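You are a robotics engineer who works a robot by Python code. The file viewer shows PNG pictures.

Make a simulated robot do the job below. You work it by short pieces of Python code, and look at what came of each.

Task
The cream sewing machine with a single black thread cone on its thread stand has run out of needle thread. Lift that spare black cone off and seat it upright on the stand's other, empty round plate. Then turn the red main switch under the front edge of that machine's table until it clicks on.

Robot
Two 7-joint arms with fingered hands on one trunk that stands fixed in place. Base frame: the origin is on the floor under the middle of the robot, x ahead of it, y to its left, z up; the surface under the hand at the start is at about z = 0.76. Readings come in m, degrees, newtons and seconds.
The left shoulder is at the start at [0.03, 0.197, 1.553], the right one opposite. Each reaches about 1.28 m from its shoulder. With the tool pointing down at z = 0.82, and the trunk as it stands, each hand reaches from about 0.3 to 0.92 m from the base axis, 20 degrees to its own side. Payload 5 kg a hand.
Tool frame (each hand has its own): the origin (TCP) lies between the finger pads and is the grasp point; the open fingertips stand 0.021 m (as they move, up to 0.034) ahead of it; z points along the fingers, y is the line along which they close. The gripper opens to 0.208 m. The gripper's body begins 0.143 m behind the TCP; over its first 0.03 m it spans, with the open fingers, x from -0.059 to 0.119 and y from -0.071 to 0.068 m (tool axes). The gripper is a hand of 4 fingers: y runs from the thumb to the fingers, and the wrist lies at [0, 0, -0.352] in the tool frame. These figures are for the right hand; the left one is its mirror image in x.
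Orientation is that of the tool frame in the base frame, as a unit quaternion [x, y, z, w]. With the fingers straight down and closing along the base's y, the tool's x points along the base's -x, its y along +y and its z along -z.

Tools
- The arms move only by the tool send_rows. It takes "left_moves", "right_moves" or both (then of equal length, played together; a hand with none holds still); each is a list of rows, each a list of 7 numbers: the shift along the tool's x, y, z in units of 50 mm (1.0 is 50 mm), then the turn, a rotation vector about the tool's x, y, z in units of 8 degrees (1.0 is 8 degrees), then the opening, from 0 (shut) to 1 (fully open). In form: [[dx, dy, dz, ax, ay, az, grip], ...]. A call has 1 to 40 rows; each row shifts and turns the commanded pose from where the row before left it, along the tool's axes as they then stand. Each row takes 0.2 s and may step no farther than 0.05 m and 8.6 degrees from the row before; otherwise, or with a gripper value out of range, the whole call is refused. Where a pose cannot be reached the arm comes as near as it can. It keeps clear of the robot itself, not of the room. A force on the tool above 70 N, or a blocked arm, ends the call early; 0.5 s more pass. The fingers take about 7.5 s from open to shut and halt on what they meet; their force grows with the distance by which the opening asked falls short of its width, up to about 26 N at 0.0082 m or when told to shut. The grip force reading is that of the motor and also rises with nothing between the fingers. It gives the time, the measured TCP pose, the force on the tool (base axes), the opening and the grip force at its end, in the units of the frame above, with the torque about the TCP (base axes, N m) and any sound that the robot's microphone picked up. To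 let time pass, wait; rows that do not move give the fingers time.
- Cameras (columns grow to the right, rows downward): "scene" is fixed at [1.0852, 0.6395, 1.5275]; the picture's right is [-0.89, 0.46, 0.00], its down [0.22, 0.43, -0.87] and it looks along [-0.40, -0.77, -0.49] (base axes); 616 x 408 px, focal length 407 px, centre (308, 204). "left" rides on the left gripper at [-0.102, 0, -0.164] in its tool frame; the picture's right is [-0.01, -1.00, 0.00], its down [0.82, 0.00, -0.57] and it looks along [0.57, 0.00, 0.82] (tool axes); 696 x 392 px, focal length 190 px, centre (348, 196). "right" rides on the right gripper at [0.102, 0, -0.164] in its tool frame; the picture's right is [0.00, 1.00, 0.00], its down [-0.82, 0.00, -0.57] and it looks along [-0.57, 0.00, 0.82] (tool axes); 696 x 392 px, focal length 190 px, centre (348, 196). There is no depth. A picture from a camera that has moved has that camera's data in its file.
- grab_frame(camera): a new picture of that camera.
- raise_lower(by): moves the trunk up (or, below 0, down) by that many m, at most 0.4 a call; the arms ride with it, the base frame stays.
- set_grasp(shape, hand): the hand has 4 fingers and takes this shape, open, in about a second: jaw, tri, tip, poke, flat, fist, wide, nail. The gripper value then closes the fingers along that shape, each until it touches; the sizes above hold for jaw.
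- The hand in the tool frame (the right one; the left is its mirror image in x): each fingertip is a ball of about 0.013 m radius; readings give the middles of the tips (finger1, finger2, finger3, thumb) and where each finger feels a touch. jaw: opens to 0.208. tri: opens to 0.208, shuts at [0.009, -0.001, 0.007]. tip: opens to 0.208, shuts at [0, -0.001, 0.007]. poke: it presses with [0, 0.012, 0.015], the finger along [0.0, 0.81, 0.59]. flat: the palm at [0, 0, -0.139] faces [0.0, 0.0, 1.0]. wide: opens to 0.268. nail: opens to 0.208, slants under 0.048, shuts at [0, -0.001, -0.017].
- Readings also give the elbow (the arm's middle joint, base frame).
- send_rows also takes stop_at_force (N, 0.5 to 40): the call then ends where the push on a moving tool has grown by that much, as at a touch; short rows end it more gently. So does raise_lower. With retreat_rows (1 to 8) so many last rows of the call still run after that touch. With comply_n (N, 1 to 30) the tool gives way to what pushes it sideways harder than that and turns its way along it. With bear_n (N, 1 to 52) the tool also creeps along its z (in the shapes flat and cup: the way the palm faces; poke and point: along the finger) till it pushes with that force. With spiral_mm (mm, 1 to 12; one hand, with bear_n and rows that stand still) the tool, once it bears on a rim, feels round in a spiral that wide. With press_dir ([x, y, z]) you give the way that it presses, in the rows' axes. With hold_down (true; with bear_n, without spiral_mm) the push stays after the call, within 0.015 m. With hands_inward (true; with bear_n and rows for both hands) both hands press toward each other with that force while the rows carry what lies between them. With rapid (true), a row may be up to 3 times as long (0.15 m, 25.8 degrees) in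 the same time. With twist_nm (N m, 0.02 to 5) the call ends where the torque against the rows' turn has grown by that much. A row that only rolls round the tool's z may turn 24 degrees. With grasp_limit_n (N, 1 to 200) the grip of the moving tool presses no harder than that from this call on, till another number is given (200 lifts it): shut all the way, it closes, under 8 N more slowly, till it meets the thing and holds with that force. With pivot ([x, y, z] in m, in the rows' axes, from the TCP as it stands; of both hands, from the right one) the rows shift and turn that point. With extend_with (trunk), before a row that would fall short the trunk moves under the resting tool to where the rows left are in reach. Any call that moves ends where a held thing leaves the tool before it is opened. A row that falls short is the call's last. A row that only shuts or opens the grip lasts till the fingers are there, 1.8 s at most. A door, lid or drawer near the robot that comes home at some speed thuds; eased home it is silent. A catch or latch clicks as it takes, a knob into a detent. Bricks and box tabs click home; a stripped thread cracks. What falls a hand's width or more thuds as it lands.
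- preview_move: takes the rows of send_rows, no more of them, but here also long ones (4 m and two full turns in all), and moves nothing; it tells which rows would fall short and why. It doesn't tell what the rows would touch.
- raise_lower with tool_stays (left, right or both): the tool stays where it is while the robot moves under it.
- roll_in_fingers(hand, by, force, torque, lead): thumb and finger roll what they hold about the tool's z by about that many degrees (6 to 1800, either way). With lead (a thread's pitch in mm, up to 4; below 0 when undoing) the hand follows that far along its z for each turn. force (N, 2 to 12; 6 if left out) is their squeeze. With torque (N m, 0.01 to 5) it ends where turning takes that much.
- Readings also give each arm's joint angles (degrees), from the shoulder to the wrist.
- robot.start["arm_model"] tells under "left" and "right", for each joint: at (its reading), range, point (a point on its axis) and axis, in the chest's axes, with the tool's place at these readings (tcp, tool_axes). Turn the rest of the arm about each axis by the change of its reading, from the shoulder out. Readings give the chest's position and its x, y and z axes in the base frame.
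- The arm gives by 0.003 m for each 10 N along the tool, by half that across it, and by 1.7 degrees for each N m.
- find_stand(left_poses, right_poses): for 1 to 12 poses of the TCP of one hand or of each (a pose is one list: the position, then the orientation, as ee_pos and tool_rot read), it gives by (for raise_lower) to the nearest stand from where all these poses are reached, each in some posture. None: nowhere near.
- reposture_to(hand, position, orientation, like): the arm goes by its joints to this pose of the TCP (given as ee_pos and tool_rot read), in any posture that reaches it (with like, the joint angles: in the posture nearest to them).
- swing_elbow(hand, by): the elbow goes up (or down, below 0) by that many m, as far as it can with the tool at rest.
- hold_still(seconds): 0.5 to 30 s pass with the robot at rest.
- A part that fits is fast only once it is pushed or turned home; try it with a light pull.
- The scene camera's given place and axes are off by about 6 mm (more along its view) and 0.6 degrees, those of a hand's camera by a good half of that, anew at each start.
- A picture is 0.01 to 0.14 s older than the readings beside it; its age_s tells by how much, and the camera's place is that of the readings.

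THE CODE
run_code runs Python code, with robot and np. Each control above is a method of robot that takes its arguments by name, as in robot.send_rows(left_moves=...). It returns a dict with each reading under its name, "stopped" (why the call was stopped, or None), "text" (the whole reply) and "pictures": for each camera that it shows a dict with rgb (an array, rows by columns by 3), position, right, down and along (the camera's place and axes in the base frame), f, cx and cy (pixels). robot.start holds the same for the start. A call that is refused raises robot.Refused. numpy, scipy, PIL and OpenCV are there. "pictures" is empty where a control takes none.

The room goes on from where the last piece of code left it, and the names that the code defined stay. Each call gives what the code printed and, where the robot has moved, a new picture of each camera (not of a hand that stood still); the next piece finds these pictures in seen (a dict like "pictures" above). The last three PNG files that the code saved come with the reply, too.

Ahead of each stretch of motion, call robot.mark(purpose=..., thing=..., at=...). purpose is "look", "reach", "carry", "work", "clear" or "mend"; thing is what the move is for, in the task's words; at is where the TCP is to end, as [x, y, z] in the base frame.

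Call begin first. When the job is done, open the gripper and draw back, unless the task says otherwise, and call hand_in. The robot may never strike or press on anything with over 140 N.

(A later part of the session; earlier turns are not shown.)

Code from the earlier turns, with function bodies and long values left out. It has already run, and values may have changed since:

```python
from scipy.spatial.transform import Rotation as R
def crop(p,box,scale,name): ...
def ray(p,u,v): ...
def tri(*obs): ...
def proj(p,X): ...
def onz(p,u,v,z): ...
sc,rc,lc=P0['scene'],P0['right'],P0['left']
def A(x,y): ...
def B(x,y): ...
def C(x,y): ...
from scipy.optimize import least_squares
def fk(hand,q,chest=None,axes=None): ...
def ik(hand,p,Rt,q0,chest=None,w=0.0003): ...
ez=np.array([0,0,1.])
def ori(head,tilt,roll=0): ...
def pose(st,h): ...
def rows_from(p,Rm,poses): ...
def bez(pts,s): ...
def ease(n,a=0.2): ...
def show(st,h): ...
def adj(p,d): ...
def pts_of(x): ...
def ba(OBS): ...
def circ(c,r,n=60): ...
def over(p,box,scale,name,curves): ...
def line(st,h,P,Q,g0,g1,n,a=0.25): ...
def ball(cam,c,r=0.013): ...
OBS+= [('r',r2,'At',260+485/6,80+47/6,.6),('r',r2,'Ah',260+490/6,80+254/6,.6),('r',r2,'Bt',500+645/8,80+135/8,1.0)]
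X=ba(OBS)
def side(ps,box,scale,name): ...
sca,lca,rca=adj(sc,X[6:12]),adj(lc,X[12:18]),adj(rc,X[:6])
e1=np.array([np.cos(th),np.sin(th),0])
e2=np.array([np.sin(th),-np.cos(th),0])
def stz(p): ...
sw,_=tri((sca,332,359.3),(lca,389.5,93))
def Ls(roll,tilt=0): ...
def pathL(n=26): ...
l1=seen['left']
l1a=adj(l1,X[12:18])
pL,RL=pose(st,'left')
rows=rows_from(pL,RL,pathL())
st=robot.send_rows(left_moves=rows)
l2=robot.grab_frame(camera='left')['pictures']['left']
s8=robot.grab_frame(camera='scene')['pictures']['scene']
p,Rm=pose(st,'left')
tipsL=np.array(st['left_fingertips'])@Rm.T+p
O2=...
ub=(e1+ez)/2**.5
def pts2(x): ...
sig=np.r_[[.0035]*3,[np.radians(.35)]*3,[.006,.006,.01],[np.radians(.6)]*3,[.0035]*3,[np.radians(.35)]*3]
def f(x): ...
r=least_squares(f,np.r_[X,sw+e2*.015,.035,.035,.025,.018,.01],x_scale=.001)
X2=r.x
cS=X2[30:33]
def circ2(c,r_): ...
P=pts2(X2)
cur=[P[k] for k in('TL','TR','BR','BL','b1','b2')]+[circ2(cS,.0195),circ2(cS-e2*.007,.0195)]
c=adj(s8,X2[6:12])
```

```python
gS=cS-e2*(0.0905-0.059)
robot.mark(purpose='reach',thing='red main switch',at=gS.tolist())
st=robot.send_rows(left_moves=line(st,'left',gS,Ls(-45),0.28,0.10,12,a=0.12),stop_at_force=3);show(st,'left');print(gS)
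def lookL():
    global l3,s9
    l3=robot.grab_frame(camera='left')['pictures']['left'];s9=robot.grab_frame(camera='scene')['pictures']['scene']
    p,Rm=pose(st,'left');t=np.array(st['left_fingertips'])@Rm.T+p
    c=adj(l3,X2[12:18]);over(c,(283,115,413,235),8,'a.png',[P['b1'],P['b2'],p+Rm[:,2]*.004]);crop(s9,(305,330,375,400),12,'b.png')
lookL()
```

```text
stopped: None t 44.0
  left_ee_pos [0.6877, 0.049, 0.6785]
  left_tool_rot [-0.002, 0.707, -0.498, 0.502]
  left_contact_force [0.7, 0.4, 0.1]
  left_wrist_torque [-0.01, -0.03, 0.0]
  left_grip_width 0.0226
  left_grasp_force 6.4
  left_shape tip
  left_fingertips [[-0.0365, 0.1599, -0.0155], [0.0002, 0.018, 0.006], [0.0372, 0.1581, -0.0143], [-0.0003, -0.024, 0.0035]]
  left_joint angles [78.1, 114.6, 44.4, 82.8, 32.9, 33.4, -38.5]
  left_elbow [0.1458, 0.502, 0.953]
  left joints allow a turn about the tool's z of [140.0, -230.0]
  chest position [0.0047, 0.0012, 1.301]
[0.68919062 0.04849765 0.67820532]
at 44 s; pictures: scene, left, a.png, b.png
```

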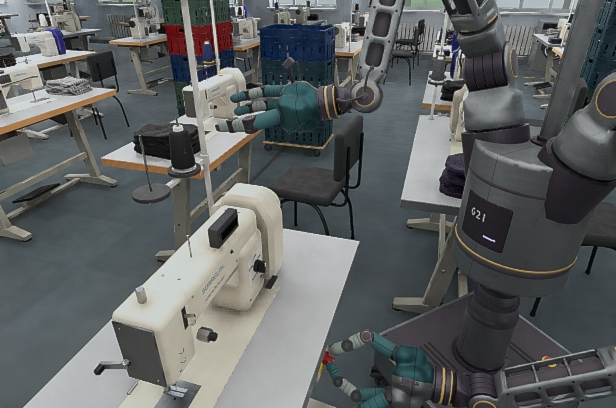

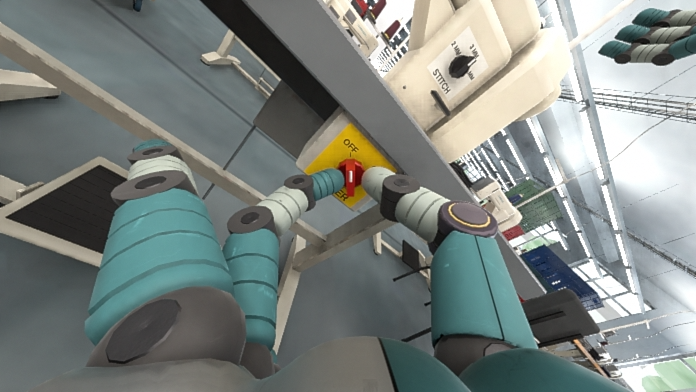

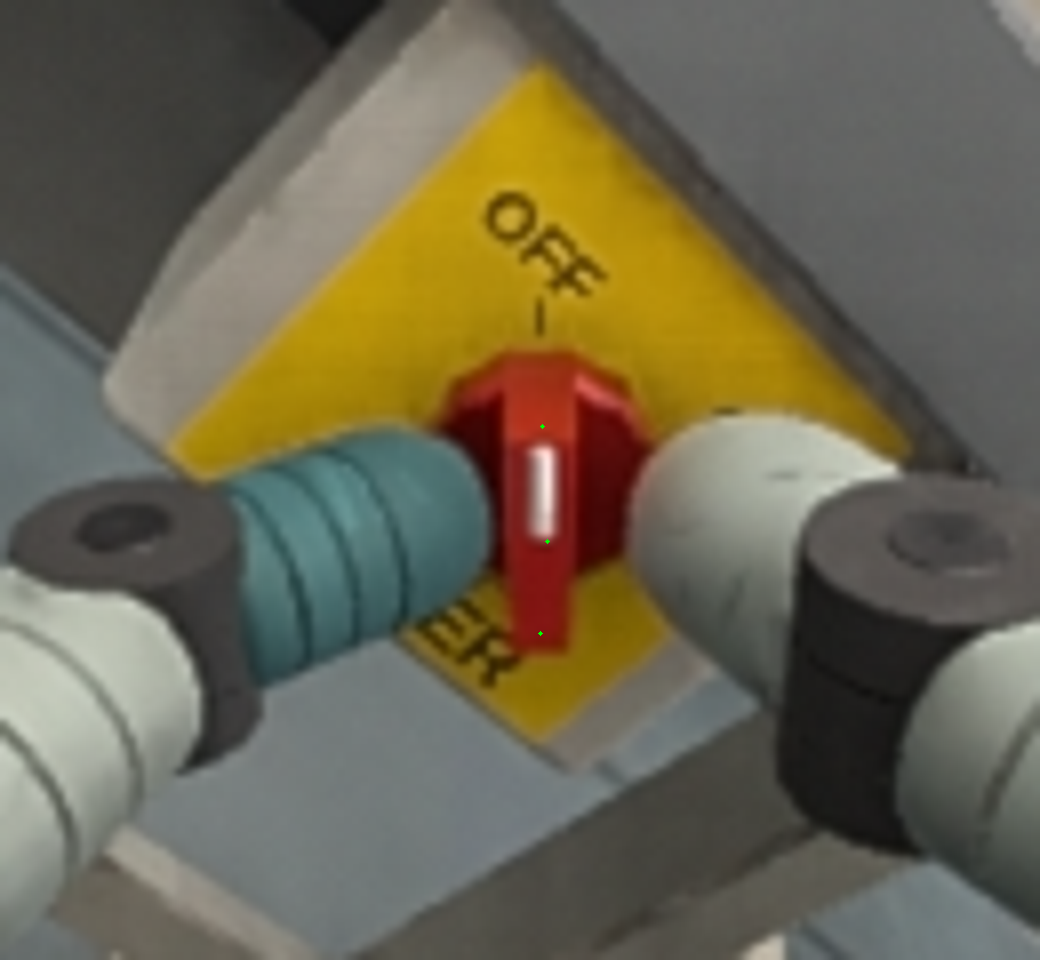

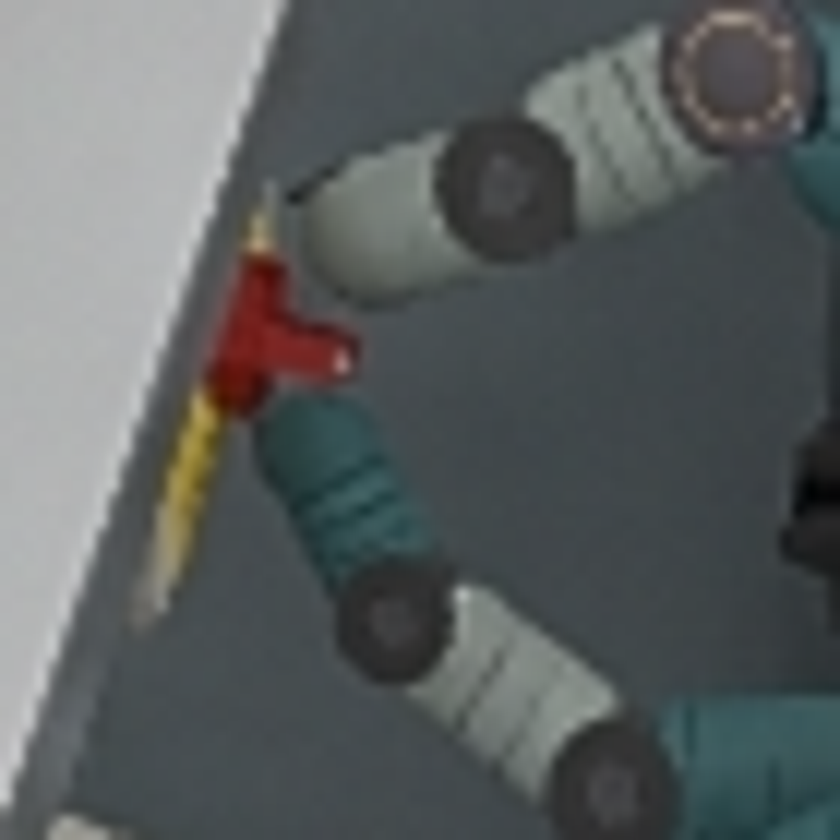

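```python
def L3(n,x,y):return ('l',l3,n,283+x/8,115+y/8,.5)
O2+=[L3('TL',541,62),L3('BL',165,449),L3('BR',542,745),L3('b1',541,442),L3('b2',540,654),L3('W',542,490)]
r=least_squares(f,X2,x_scale=.001);X2=r.x;cS=X2[30:33];P=pts2(X2)
p,Rm=pose(st,'left');ct=Rm.T@(cS-e2*X2[35]-p);print(np.round(X2[30:],4),'front in tool',ct,np.round(r.fun[36:],1))
dx=float(np.clip(ct[0],-.002,.002))
st=robot.send_rows(left_moves=[[dx/.05,0.025,0.035,0,0,0,0.08],[0,0,0,0,0,0,0],[0,0,0,0,0,0,0]],grasp_limit_n=20);show(st,'left')
lookL()
```

```text
[0.71   0.0315 0.6816 0.0363 0.036  0.026  0.015  0.0087] front in tool [-4.46017616e-03  8.80223065e-05  2.15814896e-03] [-0.3  0.8 -0.   0.9 -0.2  0.3  0.2  0.7 -0.1  0.4 -0.   0.8  0.   0.4
  0.9 -0.1  0.6  1.6 -0.4 -1.1 -0.8  0.3 -0.  -0.8 -0.3 -0.3 -0.7 -0.7
  0.5 -0.5  0.2 -0.9  0.1 -0.5  0.6  0.5 -0.4 -0.7  0.   0.1  0.8  0.1
 -1.1  0.4  0.7  0.4 -1.1 -1.3  2.  -1.9 -0.   0.5]
stopped: None t 45.5
  left_ee_pos [0.6905, 0.0498, 0.6805]
  left_tool_rot [-0.003, 0.708, -0.497, 0.502]
  left_contact_force [0.3, 2.0, 0.5]
  left_mean force [0.58, 2.75, 0.05]
  left_wrist_torque [0.02, 0.05, 0.04]
  left_grip_width 0.0136
  left_grasp_force 19.8
  left_shape tip
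  left_fingertips [[-0.0374, 0.1335, 0.0022], [0.0005, 0.0128, 0.0058], [0.0368, 0.1324, 0.0021], [0.0009, -0.0183, 0.003]]
  left_touch [None, [0.0007, 0.0039, 0.0074], None, [0.0, -0.0058, 0.004]]
  left_joint angles [78.0, 114.5, 44.6, 82.8, 33.0, 33.1, -38.4]
  left_elbow [0.1483, 0.5018, 0.9512]
  left joints allow a turn about the tool's z of [140.0, -230.0]
  chest position [0.0051, 0.001, 1.3014]
at 45 s; pictures: scene, left, a.png, b.png
```

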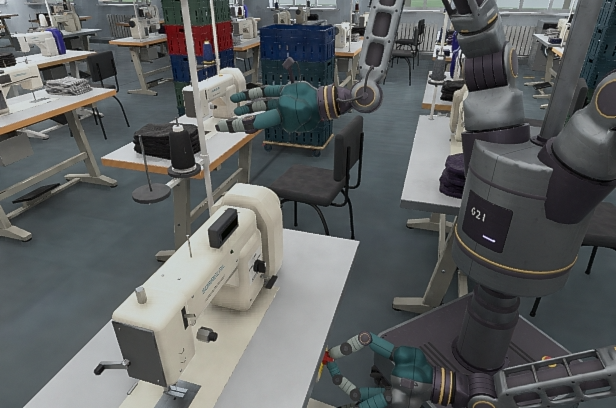

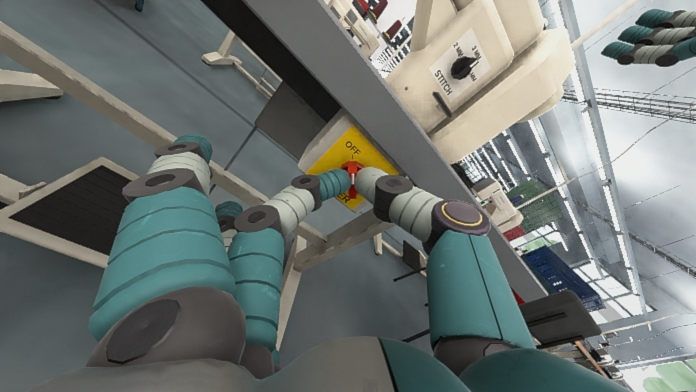

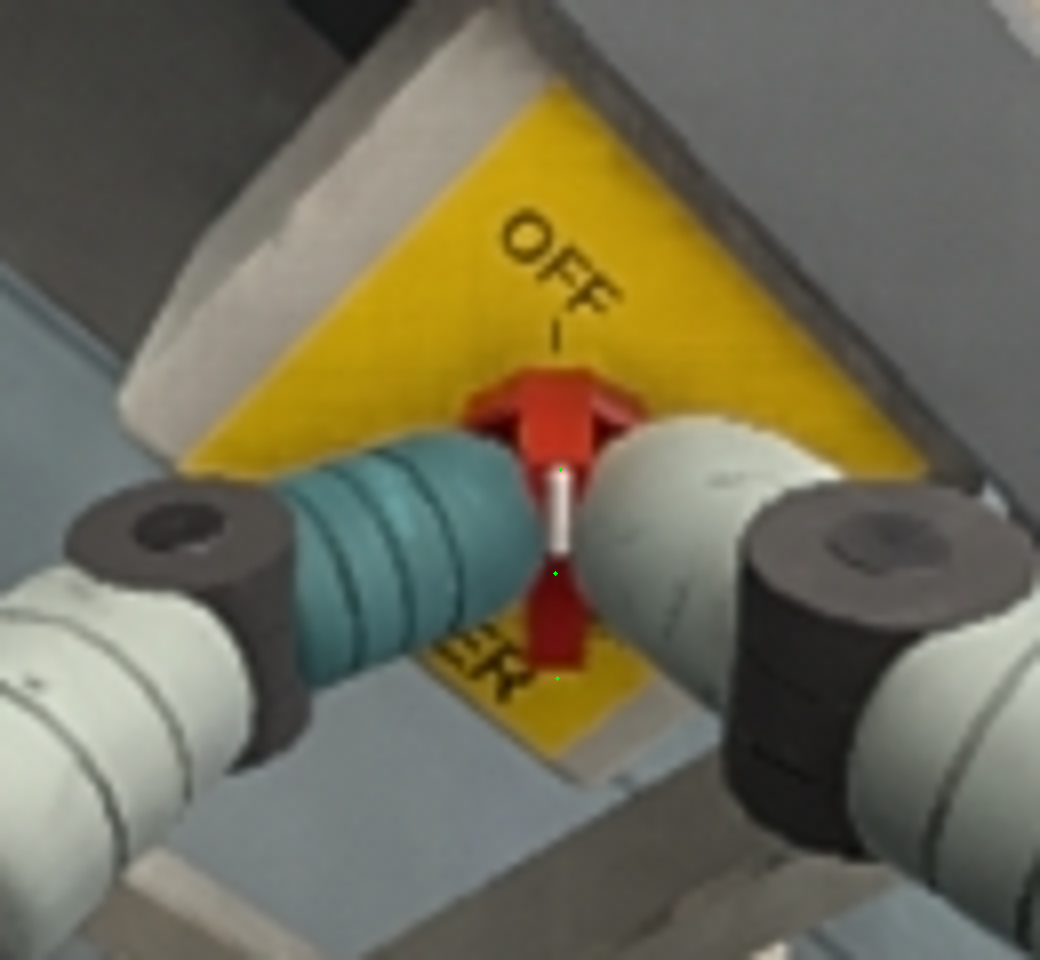

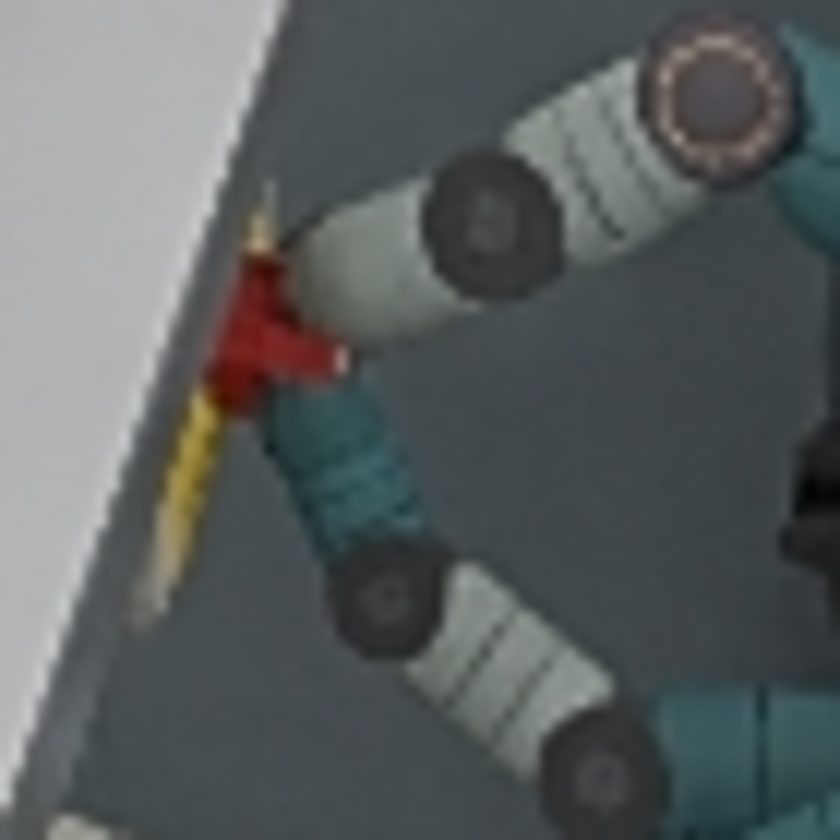

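```python
p,Rm=pose(st,'left');Rpin=Rm
rows=[[0,0,0,0,0,6/8,0]]*15
print(robot.preview_move(left_moves=rows)['text'])
robot.mark(purpose='work',thing='red main switch',at=p.tolist())
st=robot.send_rows(left_moves=rows,pivot=[-0.001,-0.001,0],twist_nm=0.6);print(st['stopped']);print(st['text'])
print(np.degrees(R.from_matrix(Rpin.T@pose(st,'left')[1]).as_rotvec()))
lookL()
```

```text
every row is in reach
left fingertips at the last pose, as now bent (base frame): [[0.74, 0.096, 0.8], [0.702, 0.052, 0.689], [0.777, 0.132, 0.747], [0.684, 0.038, 0.667]]
None
time_s: 49.0
left_ee_pos: [0.6885, 0.048, 0.6837]
left_tool_rot: [0.498, 0.499, 0.003, 0.709]
left_contact_force: [-12.2, -2.4, 1.7]
left_wrist_torque: [-0.03, 0.03, -0.06]
left_grip_width: 0.0121
left_grasp_force: 20.2
left_shape: tip
left_fingertips: [[-0.037, 0.1237, 0.0061], [0.0001, 0.0119, 0.0051], [0.0369, 0.1239, 0.0064], [0.0011, -0.0202, 0.0036]]
left_touch: [-, [-0.0001, 0.0015, 0.0075], -, [0.0, -0.0061, 0.0035]]
left_joint angles: [78.8, 115.3, 45.4, 82.9, 30.0, 32.9, -126.4]
left_elbow: [0.1389, 0.5015, 0.9466]
right_ee_pos: [0.7647, -0.3774, 1.2069]
right_tool_rot: [0.734, -0.253, 0.596, 0.207]
right_contact_force: [0.7, 0.9, 0.0]
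right_wrist_torque: [0.01, 0.0, 0.01]
right_grip_width: 0.1028
right_grasp_force: 0.0
right_shape: jaw
right_fingertips: [[0.0374, 0.0637, 0.0082], [0.0005, 0.0639, 0.0085], [-0.0371, 0.0636, 0.0077], [-0.0004, -0.0673, 0.0063]]
right_joint angles: [-24.3, 35.3, -24.6, 131.0, -134.3, 69.8, -107.2]
right_elbow: [0.318, -0.2225, 1.6889]
left joints allow a turn about the tool's z of: [50.0, -320.0]
trunk travel left (down, up): [-0.155, 0.335]
chest position: [0.0042, -0.0001, 1.3009]
chest axes: [[1.0, 0.0, -0.0026], [0.0, 1.0, -0.0005], [0.0026, 0.0005, 1.0]]
heard: click
[ 0.25413769 -0.50636552 90.13993839]
at 49 s; pictures: scene, left, a.png, b.png
```

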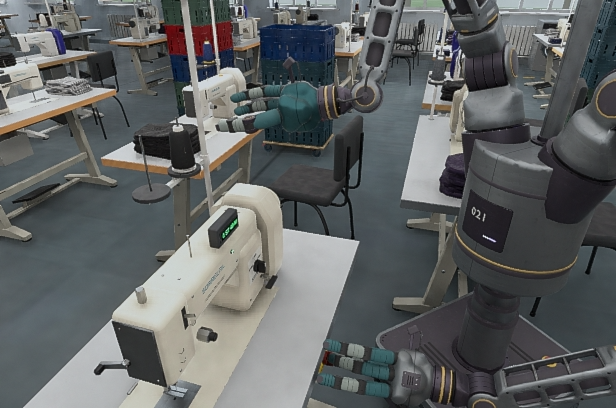

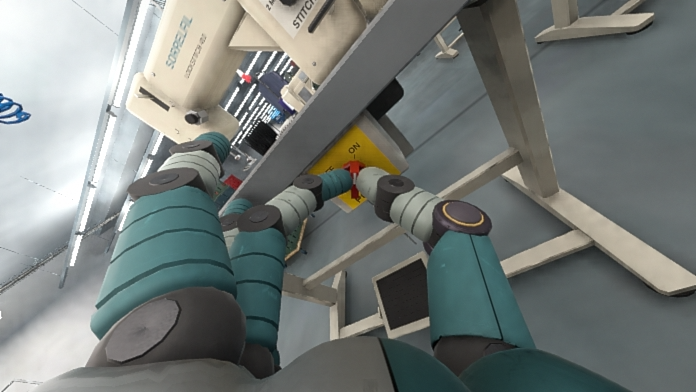

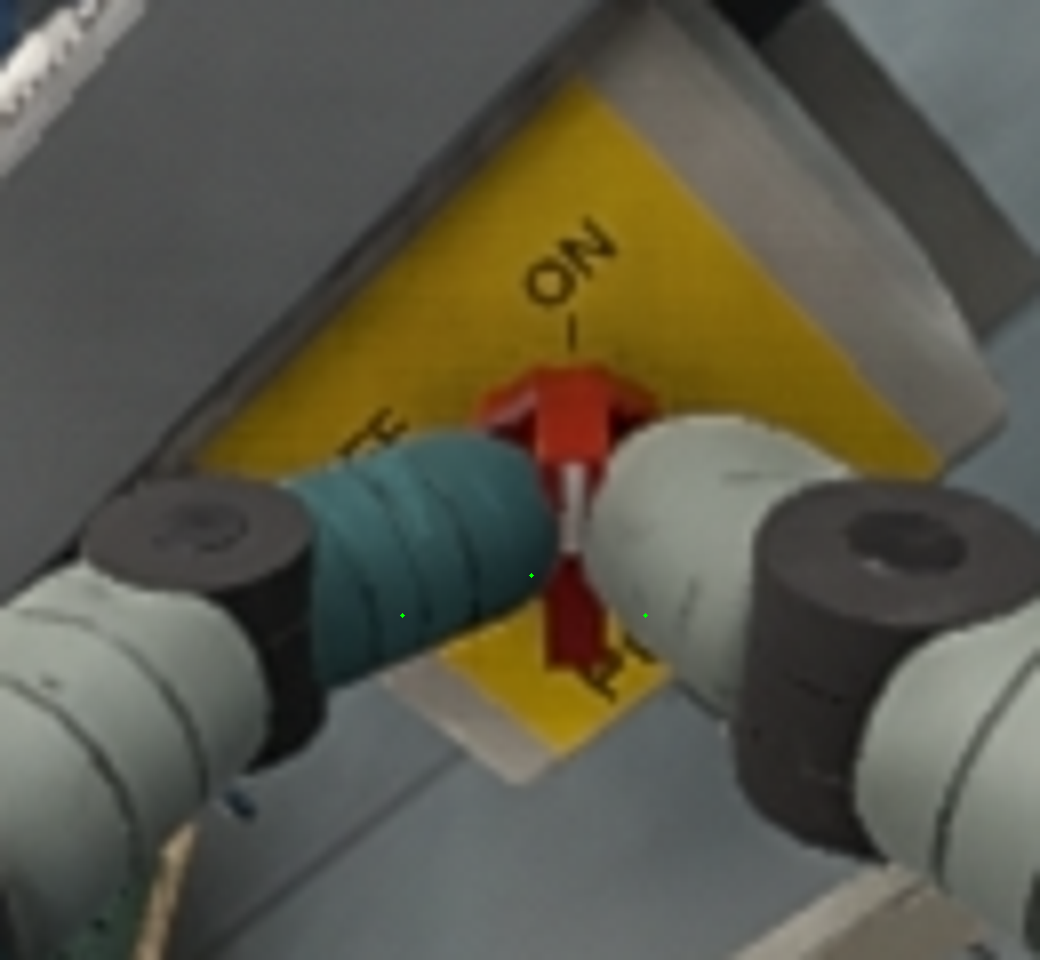

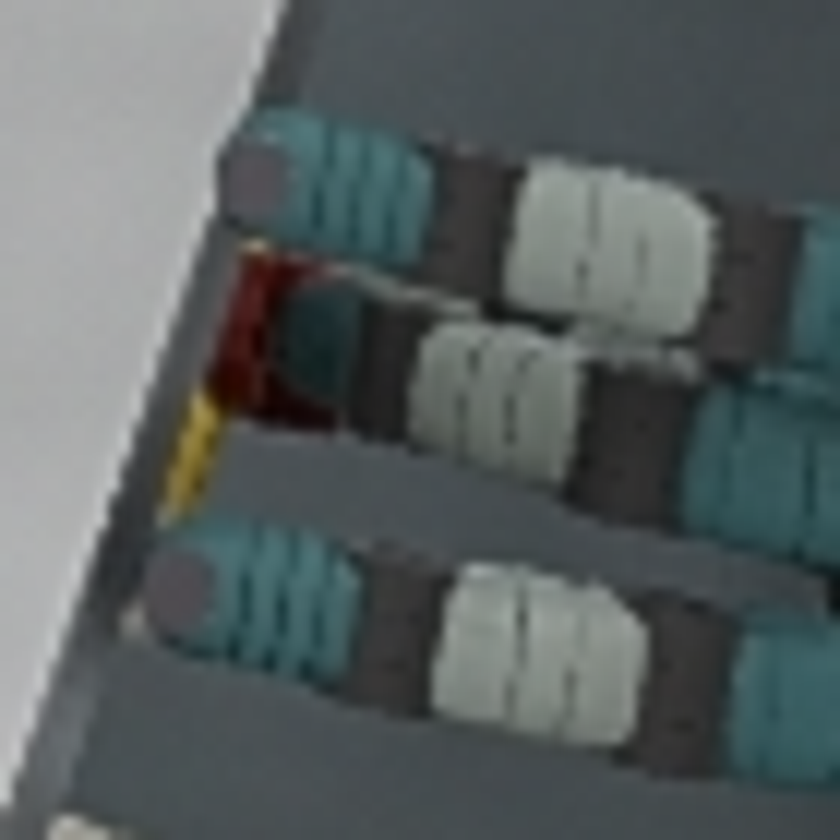

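```python
p,Rm=pose(st,'left');end=p-e2*0.12+ez*0.04
ps=[(p,Rm,0.15)]+[(bez([p,p-e2*0.07,end],s),Rm,0.15+0.027*(i+1)) for i,s in enumerate(ease(9))]
rows=rows_from(p,Rm,ps);pv=robot.preview_move(left_moves=rows)['text'];print(pv)
if pv.startswith('every'):
    robot.mark(purpose='clear',thing='red main switch',at=end.tolist())
    st=robot.send_rows(left_moves=rows);print(st['text'])
    l4=robot.grab_frame(camera='left')['pictures']['left'];s10=robot.grab_frame(camera='scene')['pictures']['scene'];r8=robot.grab_frame(camera='right')['pictures']['right']
    crop(l4,(300,100,430,220),7,'a.png');crop(s10,(90,100,380,408),3,'b.png');crop(r8,(290,90,420,215),6,'c.png')
```

```text
every row is in reach
left fingertips at the last pose, as now bent (base frame): [[0.654, 0.174, 0.836], [0.616, 0.137, 0.73], [0.691, 0.212, 0.784], [0.6, 0.122, 0.708]]
time_s: 53.1
left_ee_pos: [0.6081, 0.1357, 0.7222]
left_tool_rot: [0.499, 0.501, 0.004, 0.707]
left_contact_force: [0.8, 0.2, -0.5]
left_wrist_torque: [0.0, 0.03, -0.01]
left_grip_width: 0.0795
left_grasp_force: 0.0
left_shape: tip
left_fingertips: [[-0.0368, 0.164, -0.019], [-0.0003, 0.0529, 0.009], [0.0363, 0.164, -0.0201], [0.0002, -0.0553, 0.0055]]
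left_joint angles: [89.6, 105.1, 41.4, 94.5, 28.3, 35.2, -124.7]
left_elbow: [0.0613, 0.5688, 1.0014]
right_ee_pos: [0.7651, -0.3768, 1.2069]
right_tool_rot: [0.733, -0.252, 0.597, 0.207]
right_contact_force: [1.1, 0.5, 0.0]
right_wrist_torque: [-0.03, 0.01, -0.02]
right_grip_width: 0.1028
right_grasp_force: 0.0
right_shape: jaw
right_fingertips: [[0.0374, 0.0637, 0.0082], [0.0005, 0.0639, 0.0085], [-0.0371, 0.0636, 0.0077], [-0.0004, -0.0673, 0.0063]]
right_joint angles: [-24.3, 35.3, -24.6, 131.0, -134.4, 69.8, -107.2]
right_elbow: [0.318, -0.2225, 1.6889]
left joints allow a turn about the tool's z of: [80.0, -320.0]
trunk travel left (down, up): [-0.155, 0.335]
chest position: [0.0042, 0.0004, 1.3015]
chest axes: [[1.0, 0.0, -0.0029], [0.0, 1.0, -0.001], [0.0029, 0.001, 1.0]]
at 53 s; pictures: scene, left, a.png, b.png, c.png
```

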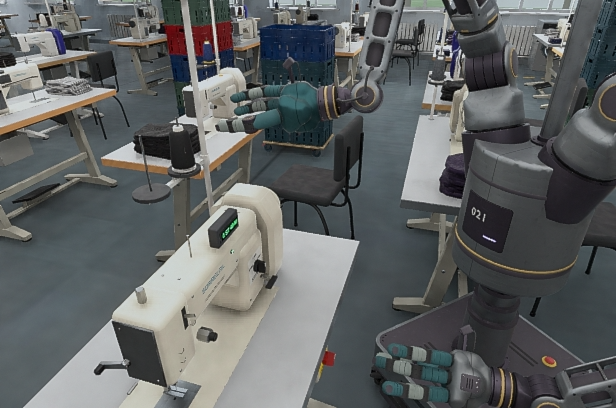

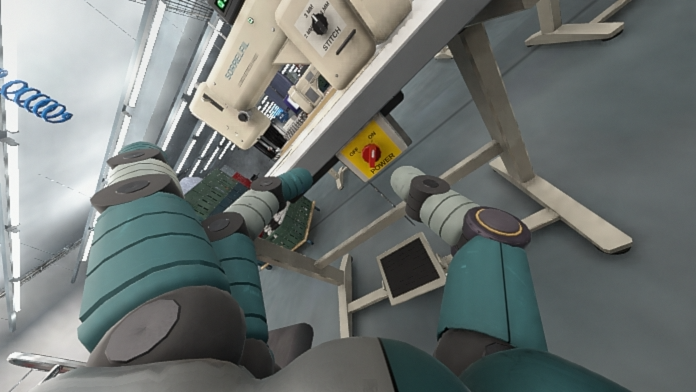

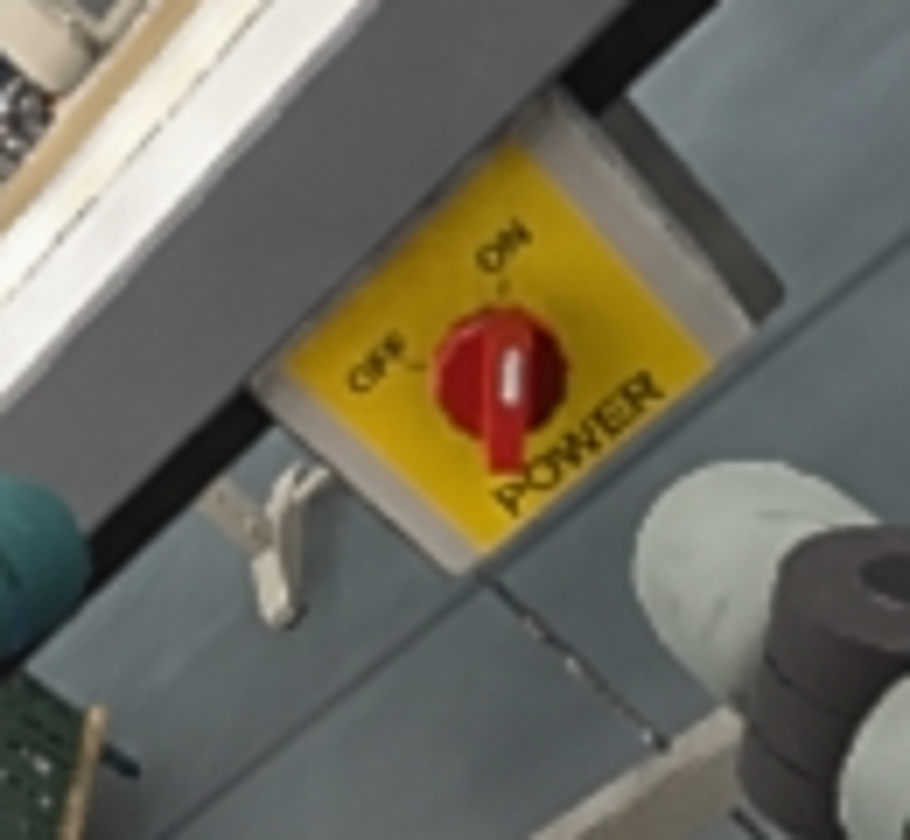

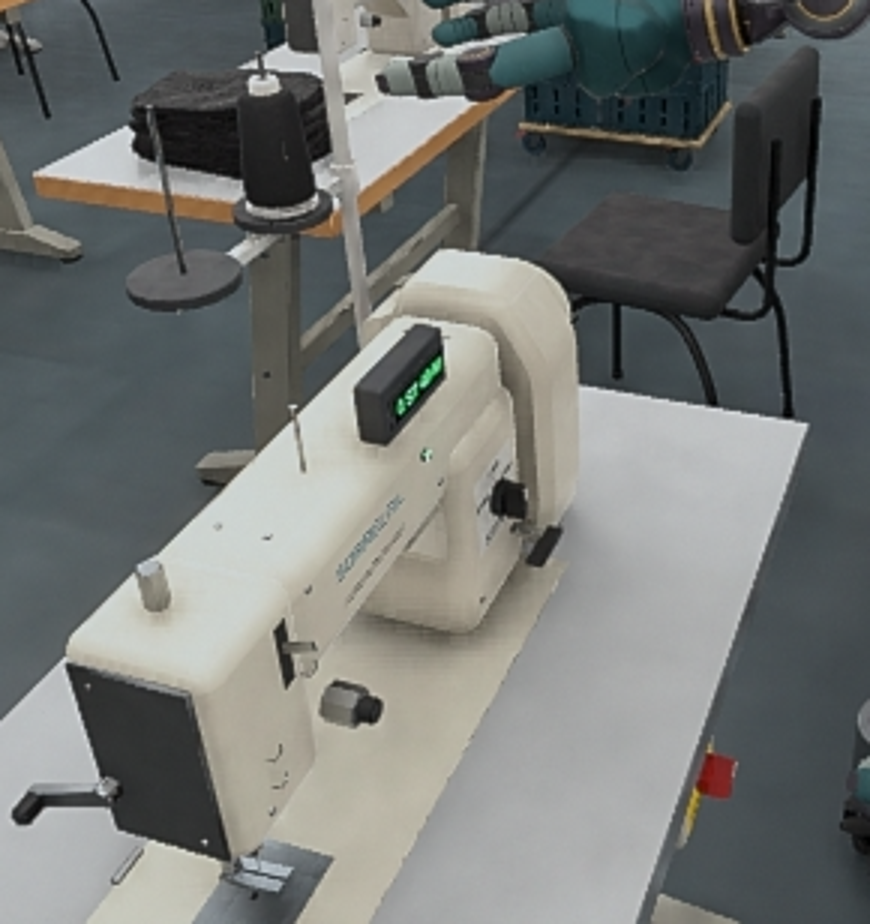

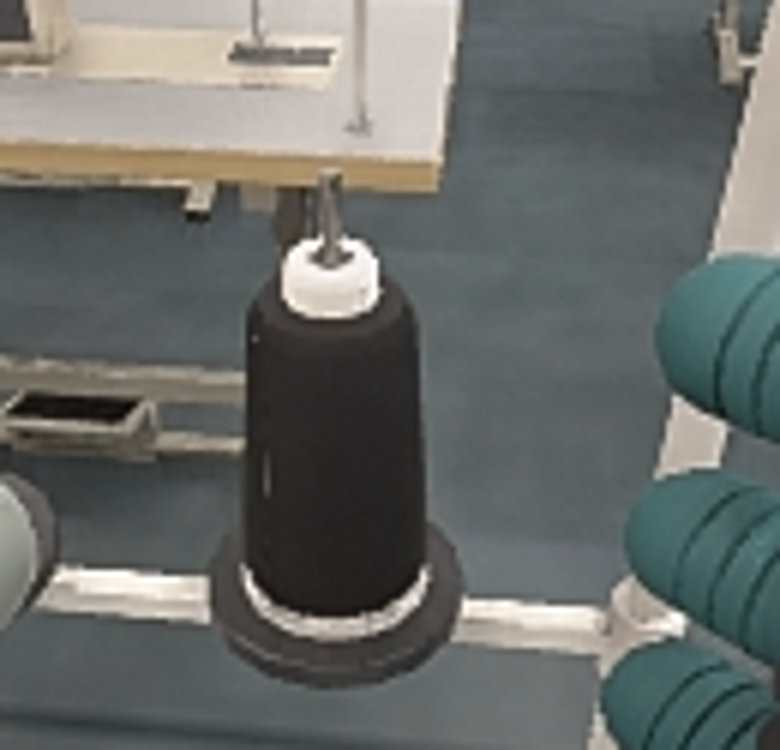

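Request:
hand_in()

```text
Handed in.
```

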